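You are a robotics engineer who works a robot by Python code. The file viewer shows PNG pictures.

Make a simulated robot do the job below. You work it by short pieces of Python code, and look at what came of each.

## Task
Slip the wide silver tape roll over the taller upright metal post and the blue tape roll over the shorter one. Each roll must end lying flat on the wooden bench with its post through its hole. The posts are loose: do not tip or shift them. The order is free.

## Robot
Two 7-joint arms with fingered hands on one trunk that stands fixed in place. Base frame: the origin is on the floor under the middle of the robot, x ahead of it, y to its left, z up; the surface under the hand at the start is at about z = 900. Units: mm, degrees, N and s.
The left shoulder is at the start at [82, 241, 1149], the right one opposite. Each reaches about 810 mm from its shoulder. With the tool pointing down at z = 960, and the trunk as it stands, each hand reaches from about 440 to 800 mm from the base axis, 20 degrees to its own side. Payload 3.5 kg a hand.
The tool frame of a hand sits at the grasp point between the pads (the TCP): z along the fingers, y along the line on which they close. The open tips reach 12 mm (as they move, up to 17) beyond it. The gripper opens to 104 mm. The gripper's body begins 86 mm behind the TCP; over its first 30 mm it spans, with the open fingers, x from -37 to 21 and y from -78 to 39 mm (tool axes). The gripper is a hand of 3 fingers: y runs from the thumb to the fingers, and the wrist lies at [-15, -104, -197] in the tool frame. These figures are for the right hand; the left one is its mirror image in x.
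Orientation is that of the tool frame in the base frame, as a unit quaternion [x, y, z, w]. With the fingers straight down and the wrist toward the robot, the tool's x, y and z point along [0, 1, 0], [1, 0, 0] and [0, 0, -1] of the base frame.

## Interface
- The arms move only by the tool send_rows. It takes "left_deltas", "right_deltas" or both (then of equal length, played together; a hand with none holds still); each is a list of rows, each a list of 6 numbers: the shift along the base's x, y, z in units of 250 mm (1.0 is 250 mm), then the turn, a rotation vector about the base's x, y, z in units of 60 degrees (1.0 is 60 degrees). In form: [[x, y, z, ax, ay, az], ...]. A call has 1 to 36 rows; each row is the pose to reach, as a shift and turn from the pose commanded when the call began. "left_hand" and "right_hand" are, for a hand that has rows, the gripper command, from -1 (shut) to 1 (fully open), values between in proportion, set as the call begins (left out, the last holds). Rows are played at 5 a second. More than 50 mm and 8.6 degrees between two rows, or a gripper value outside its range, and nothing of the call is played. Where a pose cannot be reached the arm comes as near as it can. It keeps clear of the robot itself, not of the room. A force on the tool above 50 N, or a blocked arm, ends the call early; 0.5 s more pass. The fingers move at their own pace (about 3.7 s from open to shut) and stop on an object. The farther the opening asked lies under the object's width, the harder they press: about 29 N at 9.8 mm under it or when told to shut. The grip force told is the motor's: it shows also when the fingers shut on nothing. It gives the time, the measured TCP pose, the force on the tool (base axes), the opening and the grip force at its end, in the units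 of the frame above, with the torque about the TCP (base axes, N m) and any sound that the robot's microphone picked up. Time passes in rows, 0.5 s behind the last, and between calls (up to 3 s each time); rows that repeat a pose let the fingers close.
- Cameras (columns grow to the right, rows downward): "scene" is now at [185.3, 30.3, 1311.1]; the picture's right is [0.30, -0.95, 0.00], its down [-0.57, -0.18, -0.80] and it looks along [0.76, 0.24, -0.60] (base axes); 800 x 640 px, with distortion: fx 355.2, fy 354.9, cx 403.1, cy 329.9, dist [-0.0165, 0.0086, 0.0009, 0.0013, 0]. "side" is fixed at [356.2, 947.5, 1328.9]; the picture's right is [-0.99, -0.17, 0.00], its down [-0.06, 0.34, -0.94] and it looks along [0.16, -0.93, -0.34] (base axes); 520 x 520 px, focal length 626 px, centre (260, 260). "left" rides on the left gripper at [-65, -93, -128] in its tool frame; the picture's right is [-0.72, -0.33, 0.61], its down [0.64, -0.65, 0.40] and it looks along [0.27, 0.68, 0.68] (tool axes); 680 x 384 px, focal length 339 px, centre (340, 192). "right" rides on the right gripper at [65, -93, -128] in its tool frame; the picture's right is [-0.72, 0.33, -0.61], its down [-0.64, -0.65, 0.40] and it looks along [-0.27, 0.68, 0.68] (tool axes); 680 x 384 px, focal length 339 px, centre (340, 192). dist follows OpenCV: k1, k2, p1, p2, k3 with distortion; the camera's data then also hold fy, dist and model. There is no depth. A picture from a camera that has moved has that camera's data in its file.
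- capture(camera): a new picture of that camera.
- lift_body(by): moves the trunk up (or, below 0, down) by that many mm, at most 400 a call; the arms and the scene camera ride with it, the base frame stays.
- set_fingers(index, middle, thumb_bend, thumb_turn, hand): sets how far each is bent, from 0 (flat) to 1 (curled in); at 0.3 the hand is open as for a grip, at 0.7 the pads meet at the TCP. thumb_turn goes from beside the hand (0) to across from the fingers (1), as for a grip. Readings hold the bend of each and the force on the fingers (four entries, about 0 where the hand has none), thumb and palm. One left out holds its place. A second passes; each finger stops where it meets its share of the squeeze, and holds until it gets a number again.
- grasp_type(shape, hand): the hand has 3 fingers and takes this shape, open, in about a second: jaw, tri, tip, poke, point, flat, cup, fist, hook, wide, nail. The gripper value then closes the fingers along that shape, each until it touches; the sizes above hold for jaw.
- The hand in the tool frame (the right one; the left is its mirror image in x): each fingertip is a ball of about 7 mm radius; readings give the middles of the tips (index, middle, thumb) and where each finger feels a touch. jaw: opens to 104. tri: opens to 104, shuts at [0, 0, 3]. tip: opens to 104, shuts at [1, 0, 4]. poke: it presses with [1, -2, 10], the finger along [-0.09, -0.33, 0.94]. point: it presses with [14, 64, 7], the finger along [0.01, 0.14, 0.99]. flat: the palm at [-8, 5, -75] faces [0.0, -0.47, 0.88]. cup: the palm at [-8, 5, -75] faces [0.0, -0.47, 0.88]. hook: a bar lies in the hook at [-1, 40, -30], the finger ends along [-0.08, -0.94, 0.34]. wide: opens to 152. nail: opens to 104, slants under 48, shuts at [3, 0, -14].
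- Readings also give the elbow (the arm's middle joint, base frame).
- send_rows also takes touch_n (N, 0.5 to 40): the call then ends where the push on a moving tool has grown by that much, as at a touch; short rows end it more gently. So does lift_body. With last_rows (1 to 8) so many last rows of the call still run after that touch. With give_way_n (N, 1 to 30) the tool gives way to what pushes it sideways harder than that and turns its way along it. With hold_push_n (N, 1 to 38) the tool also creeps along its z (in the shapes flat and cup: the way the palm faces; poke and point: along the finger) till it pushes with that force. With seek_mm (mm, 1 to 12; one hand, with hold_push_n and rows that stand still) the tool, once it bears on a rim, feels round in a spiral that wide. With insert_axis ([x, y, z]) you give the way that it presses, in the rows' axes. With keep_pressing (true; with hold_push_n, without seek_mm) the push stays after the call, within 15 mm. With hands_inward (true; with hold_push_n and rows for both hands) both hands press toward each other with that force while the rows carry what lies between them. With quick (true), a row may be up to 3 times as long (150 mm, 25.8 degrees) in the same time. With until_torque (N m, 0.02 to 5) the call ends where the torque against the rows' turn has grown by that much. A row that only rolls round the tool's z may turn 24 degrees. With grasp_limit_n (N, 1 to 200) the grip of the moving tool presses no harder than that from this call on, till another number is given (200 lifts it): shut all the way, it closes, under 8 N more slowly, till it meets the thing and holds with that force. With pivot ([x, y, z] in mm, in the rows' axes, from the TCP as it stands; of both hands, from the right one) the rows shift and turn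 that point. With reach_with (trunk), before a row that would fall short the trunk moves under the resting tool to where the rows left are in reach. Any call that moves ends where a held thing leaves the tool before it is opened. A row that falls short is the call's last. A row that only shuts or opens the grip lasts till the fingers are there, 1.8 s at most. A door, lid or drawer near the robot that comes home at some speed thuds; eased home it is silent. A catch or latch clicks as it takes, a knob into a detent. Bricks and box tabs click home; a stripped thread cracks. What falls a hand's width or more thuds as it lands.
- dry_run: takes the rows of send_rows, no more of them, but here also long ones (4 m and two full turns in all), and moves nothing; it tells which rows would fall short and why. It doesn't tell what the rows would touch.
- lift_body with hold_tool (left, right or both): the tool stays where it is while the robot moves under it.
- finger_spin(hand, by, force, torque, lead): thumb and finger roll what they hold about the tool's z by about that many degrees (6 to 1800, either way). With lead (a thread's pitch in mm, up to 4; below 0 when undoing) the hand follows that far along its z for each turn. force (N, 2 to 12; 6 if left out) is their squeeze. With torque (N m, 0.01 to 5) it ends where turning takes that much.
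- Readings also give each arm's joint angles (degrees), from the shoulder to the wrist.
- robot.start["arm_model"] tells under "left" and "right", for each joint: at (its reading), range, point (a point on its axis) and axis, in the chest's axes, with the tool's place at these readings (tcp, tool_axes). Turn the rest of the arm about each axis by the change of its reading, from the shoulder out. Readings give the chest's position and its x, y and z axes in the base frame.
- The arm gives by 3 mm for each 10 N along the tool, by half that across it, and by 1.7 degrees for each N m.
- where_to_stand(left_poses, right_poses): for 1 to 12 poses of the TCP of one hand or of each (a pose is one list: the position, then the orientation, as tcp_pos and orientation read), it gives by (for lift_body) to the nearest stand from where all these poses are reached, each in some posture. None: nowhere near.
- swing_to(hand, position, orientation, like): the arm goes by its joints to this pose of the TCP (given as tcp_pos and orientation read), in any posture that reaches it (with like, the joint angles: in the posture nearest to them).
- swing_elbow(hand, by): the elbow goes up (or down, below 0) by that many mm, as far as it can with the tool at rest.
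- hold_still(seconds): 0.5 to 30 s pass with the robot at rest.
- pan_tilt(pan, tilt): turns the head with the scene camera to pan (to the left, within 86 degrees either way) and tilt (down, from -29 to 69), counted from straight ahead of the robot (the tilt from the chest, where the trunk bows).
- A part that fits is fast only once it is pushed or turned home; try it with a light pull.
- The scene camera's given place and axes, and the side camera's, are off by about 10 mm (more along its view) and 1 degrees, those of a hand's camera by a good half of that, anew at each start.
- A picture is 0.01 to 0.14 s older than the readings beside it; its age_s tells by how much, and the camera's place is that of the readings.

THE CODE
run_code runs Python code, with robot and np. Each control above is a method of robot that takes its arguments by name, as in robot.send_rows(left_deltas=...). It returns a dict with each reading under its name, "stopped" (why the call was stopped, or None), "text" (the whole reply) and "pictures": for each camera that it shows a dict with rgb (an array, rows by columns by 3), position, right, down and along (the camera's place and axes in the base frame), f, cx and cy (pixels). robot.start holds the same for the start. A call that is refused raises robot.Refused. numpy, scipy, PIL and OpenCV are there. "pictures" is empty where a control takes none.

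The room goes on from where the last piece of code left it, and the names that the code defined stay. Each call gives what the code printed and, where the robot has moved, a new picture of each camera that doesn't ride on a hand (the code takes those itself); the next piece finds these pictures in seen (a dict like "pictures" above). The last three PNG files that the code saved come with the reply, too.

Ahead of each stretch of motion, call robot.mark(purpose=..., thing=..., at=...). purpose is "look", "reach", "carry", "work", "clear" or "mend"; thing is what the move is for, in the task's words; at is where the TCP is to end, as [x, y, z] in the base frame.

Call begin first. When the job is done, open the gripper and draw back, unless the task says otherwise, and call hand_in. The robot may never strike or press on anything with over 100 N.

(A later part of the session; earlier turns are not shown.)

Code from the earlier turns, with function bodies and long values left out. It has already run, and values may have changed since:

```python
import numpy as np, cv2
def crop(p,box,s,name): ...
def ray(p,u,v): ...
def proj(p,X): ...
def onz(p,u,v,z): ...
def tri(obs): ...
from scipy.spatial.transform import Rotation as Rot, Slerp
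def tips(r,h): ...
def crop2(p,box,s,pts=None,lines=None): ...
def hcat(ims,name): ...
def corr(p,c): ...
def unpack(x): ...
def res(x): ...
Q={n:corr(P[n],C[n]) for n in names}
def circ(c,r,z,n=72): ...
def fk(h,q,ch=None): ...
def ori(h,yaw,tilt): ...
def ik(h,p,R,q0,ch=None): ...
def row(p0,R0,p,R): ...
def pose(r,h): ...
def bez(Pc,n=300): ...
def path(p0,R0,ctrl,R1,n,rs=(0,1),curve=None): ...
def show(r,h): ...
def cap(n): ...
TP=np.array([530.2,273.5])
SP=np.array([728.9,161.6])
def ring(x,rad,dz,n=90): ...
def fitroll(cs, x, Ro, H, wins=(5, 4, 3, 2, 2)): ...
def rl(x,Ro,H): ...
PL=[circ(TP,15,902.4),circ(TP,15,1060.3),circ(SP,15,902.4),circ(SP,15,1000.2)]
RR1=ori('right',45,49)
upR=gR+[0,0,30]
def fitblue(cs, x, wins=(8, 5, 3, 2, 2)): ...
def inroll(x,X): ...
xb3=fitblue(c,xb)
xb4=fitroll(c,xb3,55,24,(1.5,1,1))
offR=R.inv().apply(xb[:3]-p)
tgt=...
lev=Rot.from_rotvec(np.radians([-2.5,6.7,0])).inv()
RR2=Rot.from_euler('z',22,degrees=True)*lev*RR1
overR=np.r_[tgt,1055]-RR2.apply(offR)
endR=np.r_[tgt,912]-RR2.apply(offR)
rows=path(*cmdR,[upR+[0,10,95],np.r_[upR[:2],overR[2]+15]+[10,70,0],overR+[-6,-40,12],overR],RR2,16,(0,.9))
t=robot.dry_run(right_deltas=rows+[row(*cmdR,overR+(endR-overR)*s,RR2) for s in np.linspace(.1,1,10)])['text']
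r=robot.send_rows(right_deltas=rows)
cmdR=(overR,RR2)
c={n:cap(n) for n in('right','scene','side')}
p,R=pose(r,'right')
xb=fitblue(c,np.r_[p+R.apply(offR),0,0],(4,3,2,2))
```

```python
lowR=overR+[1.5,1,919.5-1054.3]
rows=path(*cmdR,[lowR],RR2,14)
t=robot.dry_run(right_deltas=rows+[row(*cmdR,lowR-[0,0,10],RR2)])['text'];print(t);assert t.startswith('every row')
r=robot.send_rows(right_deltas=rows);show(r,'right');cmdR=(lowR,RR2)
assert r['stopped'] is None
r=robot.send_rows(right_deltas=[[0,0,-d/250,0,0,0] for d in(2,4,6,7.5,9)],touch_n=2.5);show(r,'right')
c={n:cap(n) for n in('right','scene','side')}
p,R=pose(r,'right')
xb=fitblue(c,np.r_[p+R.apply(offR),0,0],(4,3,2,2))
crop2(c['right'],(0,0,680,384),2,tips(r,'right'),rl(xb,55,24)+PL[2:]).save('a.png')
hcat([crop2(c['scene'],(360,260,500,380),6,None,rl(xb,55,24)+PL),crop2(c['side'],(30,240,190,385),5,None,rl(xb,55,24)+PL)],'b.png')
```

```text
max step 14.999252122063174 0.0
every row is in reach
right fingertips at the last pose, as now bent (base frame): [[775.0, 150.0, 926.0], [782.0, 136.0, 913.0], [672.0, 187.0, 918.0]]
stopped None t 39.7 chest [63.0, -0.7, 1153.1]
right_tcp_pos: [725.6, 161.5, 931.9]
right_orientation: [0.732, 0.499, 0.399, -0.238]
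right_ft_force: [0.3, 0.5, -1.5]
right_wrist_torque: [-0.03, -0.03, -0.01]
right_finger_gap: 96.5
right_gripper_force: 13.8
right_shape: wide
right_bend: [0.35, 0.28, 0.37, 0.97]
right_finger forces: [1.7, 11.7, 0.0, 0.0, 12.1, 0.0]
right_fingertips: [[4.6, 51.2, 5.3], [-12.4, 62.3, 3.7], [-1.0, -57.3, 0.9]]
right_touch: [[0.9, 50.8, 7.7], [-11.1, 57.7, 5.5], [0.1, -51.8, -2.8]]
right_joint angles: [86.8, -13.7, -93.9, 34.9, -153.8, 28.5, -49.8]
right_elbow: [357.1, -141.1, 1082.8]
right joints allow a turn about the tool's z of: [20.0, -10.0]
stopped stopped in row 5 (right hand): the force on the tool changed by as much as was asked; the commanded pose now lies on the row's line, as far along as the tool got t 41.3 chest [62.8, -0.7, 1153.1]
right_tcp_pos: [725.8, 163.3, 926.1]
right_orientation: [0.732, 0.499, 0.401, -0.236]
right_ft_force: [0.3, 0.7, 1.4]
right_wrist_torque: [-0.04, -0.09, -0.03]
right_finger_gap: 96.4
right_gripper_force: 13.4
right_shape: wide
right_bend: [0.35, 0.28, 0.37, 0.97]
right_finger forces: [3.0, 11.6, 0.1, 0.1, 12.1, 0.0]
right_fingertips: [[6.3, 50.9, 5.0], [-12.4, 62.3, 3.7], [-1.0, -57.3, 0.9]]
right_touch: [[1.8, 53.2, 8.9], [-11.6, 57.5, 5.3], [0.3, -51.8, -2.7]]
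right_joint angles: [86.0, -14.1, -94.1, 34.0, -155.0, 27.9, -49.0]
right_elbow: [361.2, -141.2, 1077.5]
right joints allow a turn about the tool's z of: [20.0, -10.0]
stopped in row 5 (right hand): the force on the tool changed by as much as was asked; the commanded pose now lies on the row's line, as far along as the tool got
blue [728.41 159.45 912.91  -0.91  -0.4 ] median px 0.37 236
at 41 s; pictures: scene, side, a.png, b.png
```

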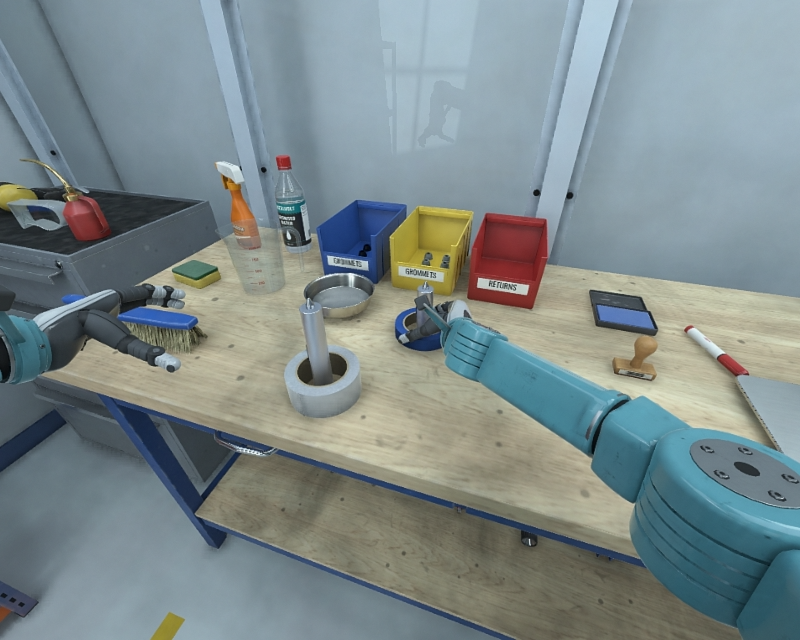

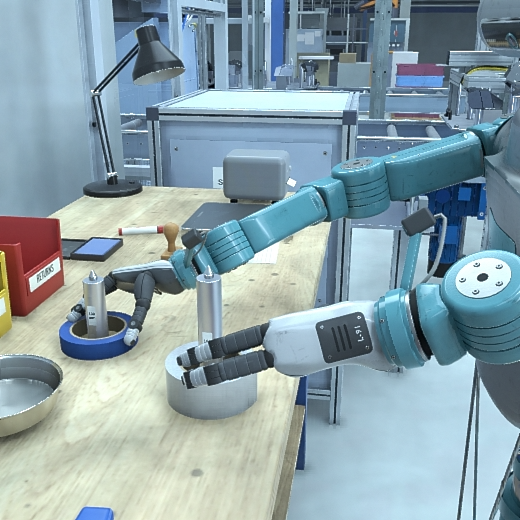

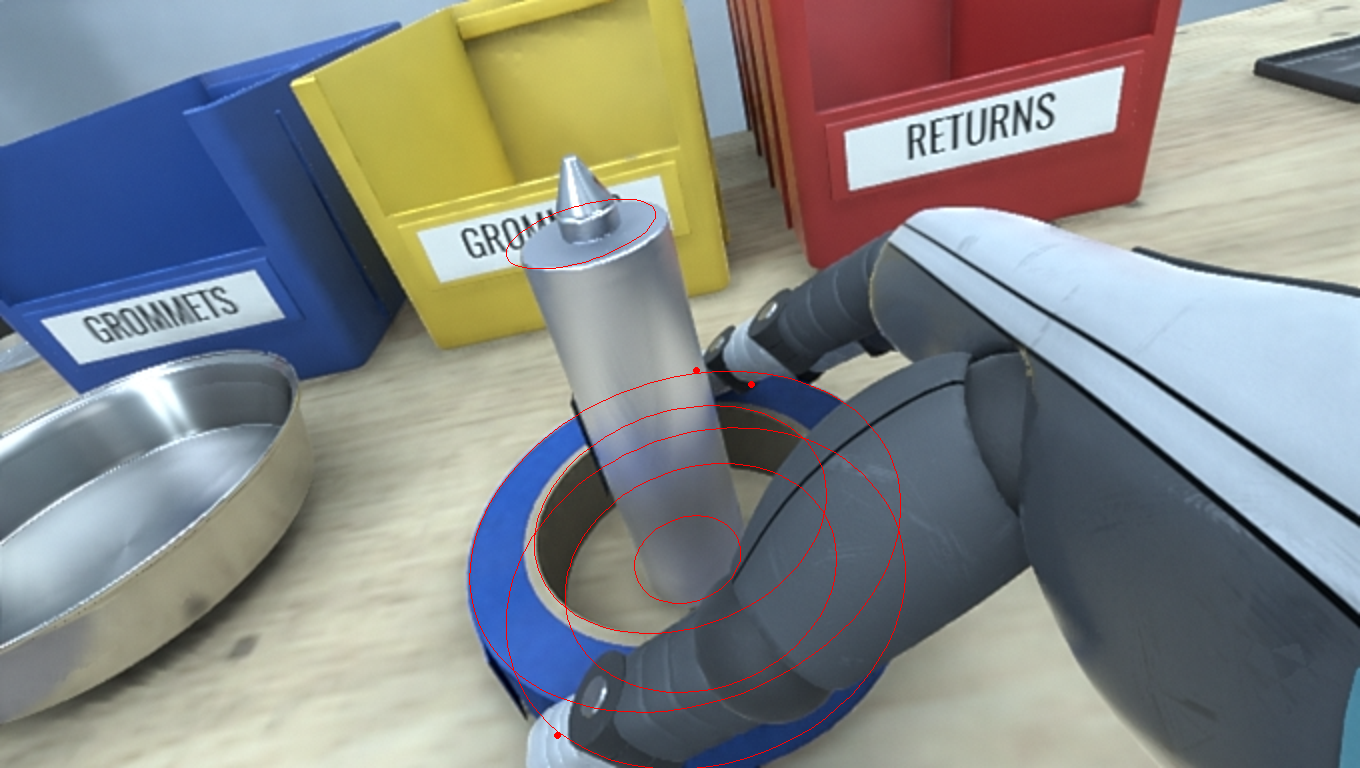

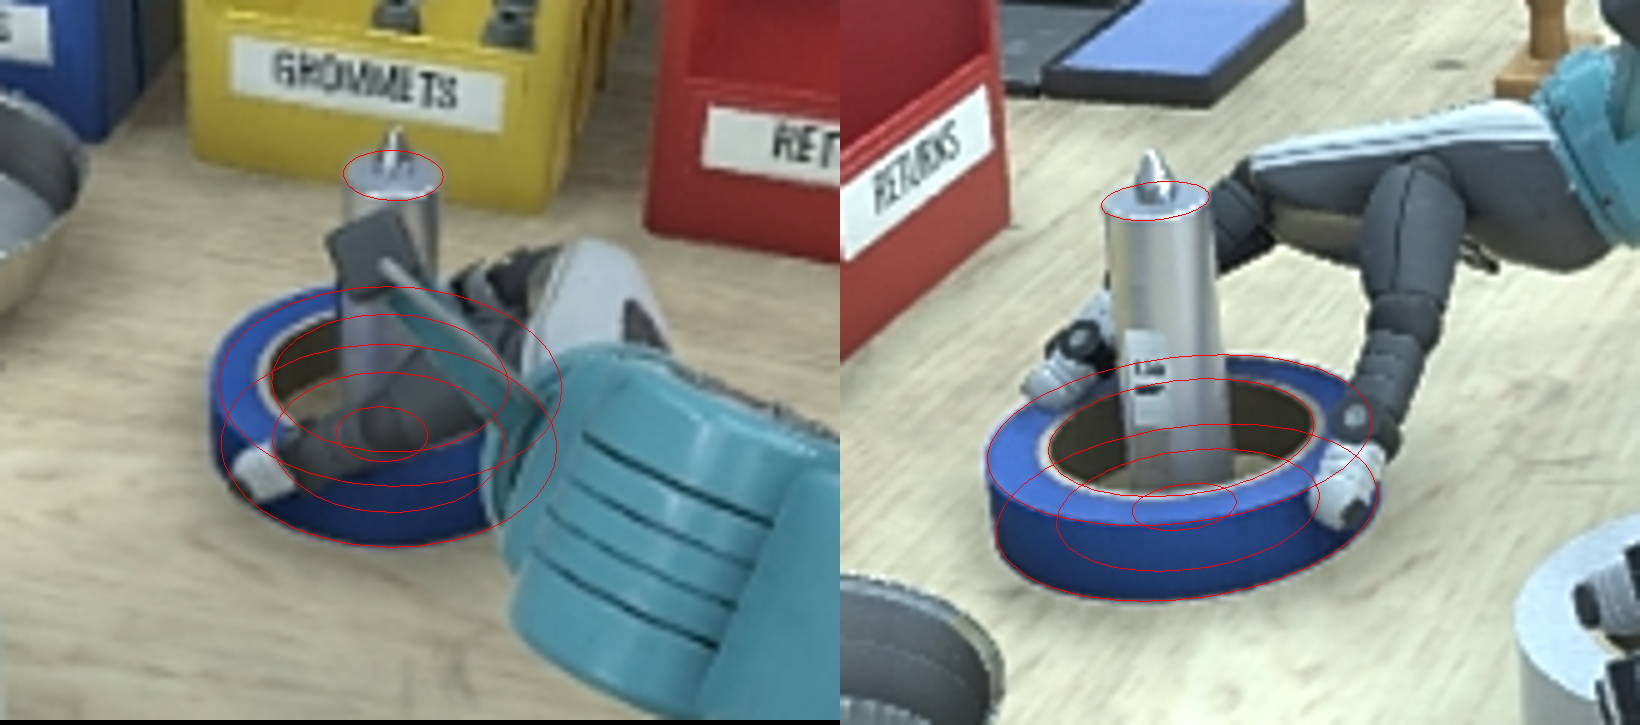

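```python
pR=np.r_[lowR[:2],925.5];zh3=np.array([np.cos(np.radians(67)),np.sin(np.radians(67)),0])
restR=pR-zh3*190+[0,0,135]
rows=path(pR,RR2,[pR-zh3*55+[0,0,60],restR],RR2,11)
t=robot.dry_run(right_deltas=rows)['text'];print(t);assert t.startswith('every row')
robot.mark(purpose='clear',thing='blue tape roll',at=restR.tolist())
r=robot.send_rows(right_deltas=[[0]*6],right_hand=0.8);print(r['right_finger_gap'],r['right_finger forces'],r['right_tcp_pos'])
assert r['right_finger_gap']>126 and max(r['right_finger forces'])<1
r=robot.send_rows(right_deltas=rows);show(r,'right')
c={n:cap(n) for n in('left','right','scene','side')}
xb=fitblue({n:c[n] for n in('right','scene','side')},np.r_[SP,913,0,0],(4,3,2,2))
xs=fitroll({n:c[n] for n in('scene','side')},np.r_[TP,925,0,0],58,48,(3,2,2))
hcat([crop2(Q['scene'],(270,265,470,430),4,None,PL),crop2(c['scene'],(270,265,470,430),4,None,PL)],'a.png')
hcat([crop2(Q['side'],(50,250,270,430),4,None,PL),crop2(c['side'],(50,250,270,430),4,None,PL)],'b.png')
hcat([crop2(c['left'],(0,0,680,384),1),crop2(c['right'],(0,0,680,384),1)],'c.png')
```

```text
max step 33.29403478204111 0.0
every row is in reach
right fingertips at the last pose, as now bent (base frame): [[701.0, -24.0, 1065.0], [708.0, -39.0, 1052.0], [598.0, 11.0, 1056.0]]
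139.9 [0.0, 0.1, 0.0, 0.1, 0.0, 0.1] [725.8, 163.2, 926.1]
stopped None t 45.4 chest [62.9, -0.8, 1153.1]
right_tcp_pos: [650.2, -11.1, 1061.3]
right_orientation: [0.732, 0.499, 0.4, -0.238]
right_ft_force: [0.2, -0.6, 0.2]
right_wrist_torque: [-0.01, -0.02, 0.01]
right_finger_gap: 139.9
right_gripper_force: 0.1
right_shape: wide
right_bend: [0.2, 0.21, 0.0, 1.0]
right_finger forces: [0.0, 0.1, 0.0, 0.0, 0.0, 0.1]
right_fingertips: [[6.3, 74.7, -8.4], [-11.0, 75.7, -7.0], [0.1, -75.8, -8.5]]
right_joint angles: [99.8, 31.7, -88.8, 100.0, -145.8, 50.7, -49.2]
right_elbow: [352.5, -373.4, 1148.0]
right joints allow a turn about the tool's z of: [120.0, -150.0]
blue [727.36 160.2  913.17  -0.41  -0.52] median px 0.37 490
roll [529.22 271.34 925.85  -0.38   0.82] median px 0.25 267
at 45 s; pictures: scene, side, a.png, b.png, c.png
```

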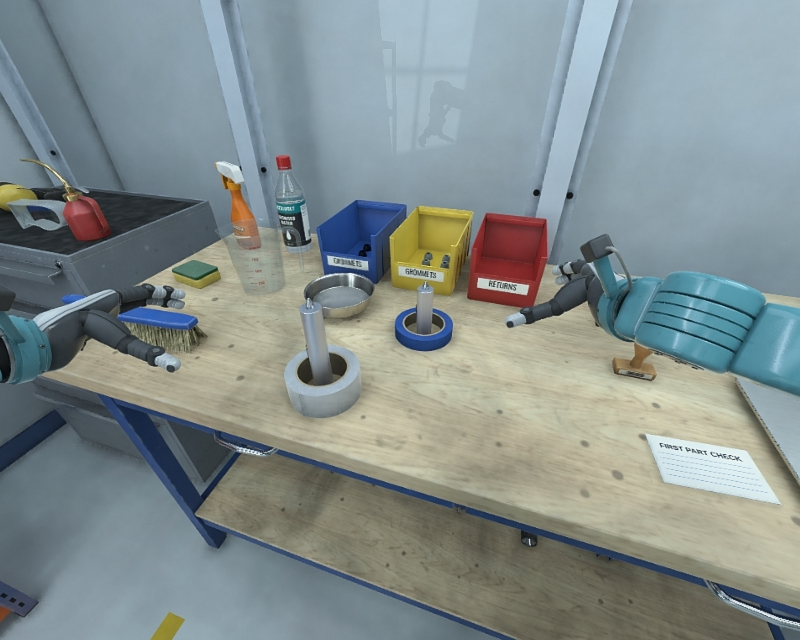

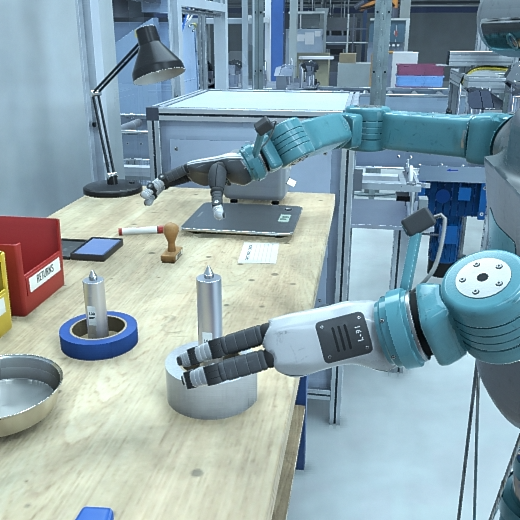

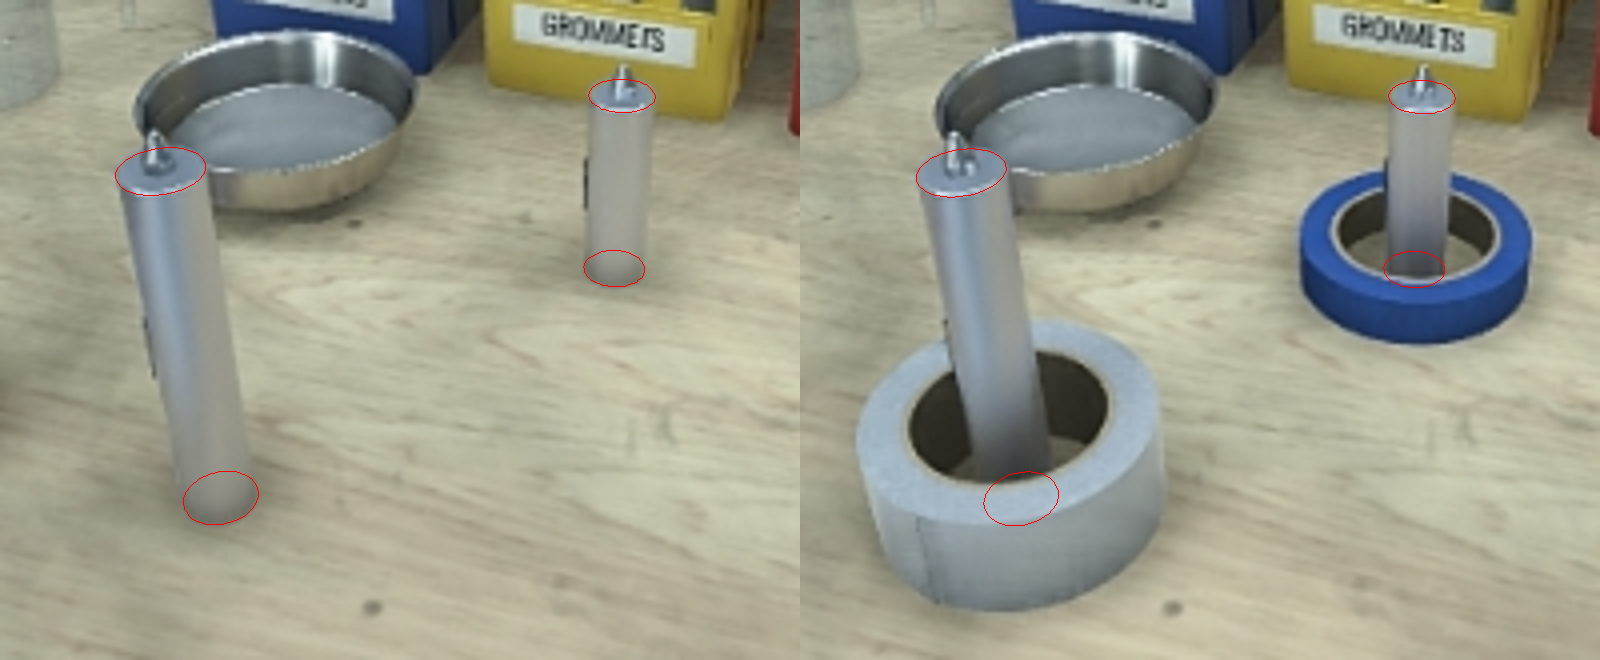

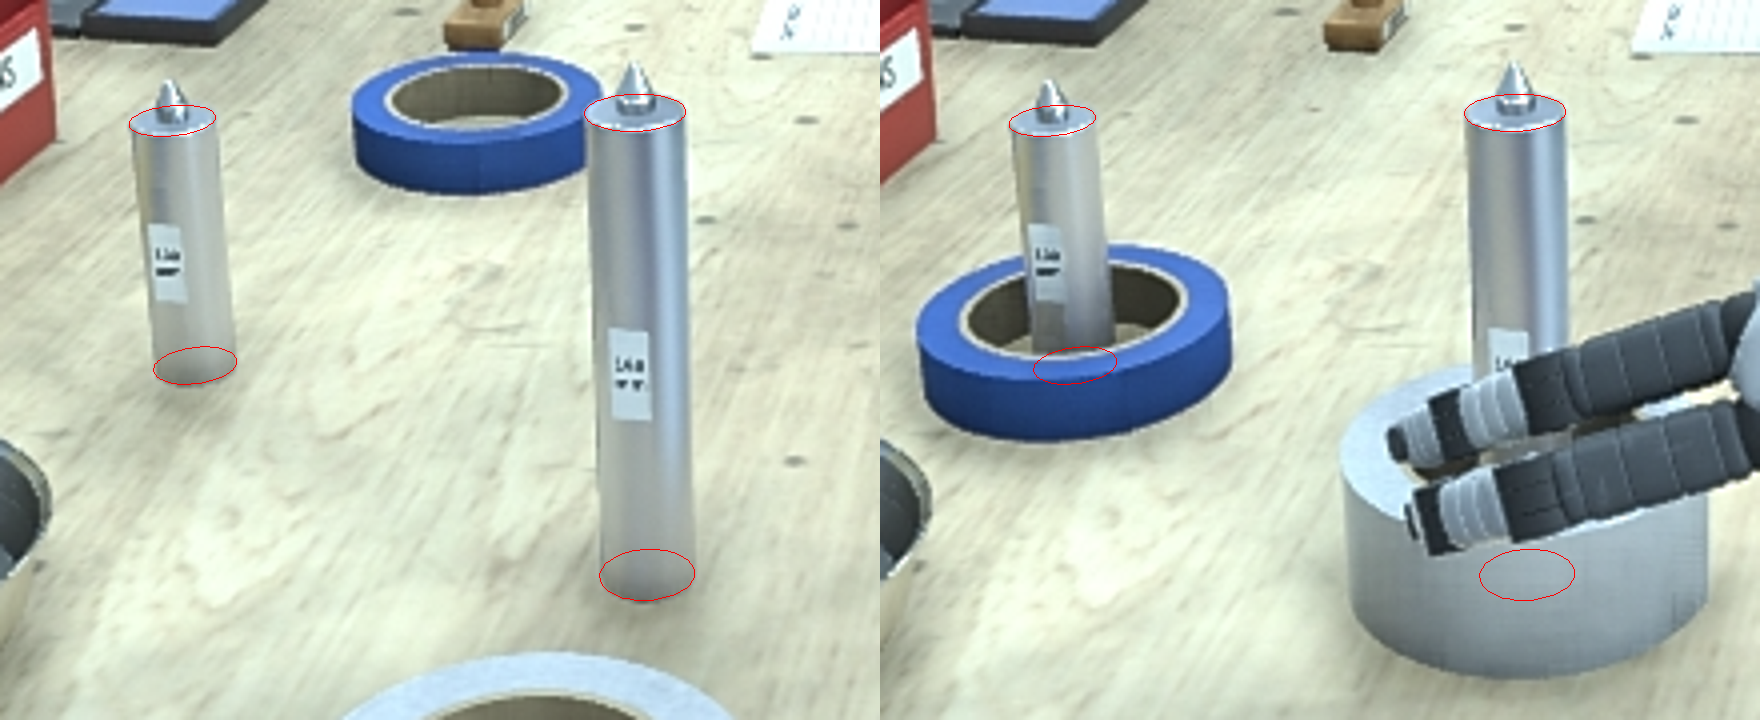

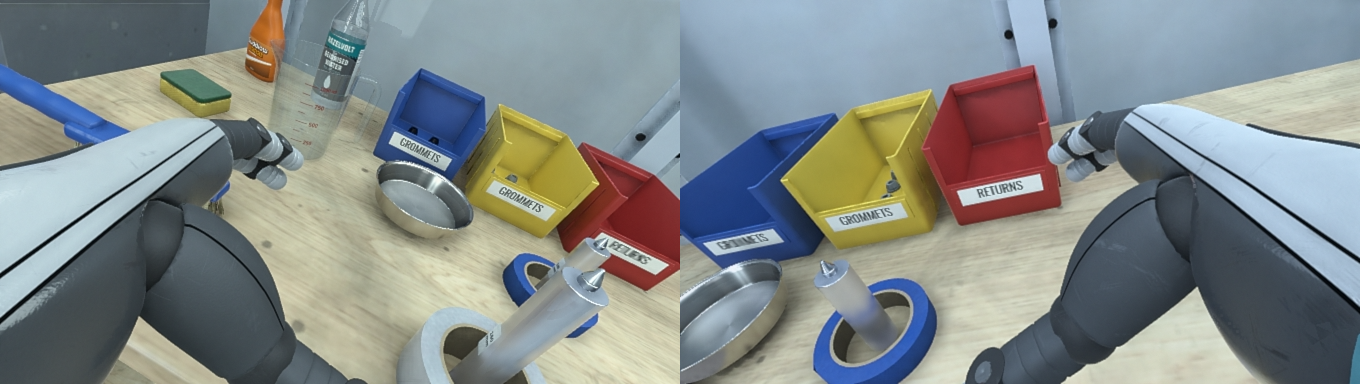

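Request:
hand_in()

```text
Handed in.
```

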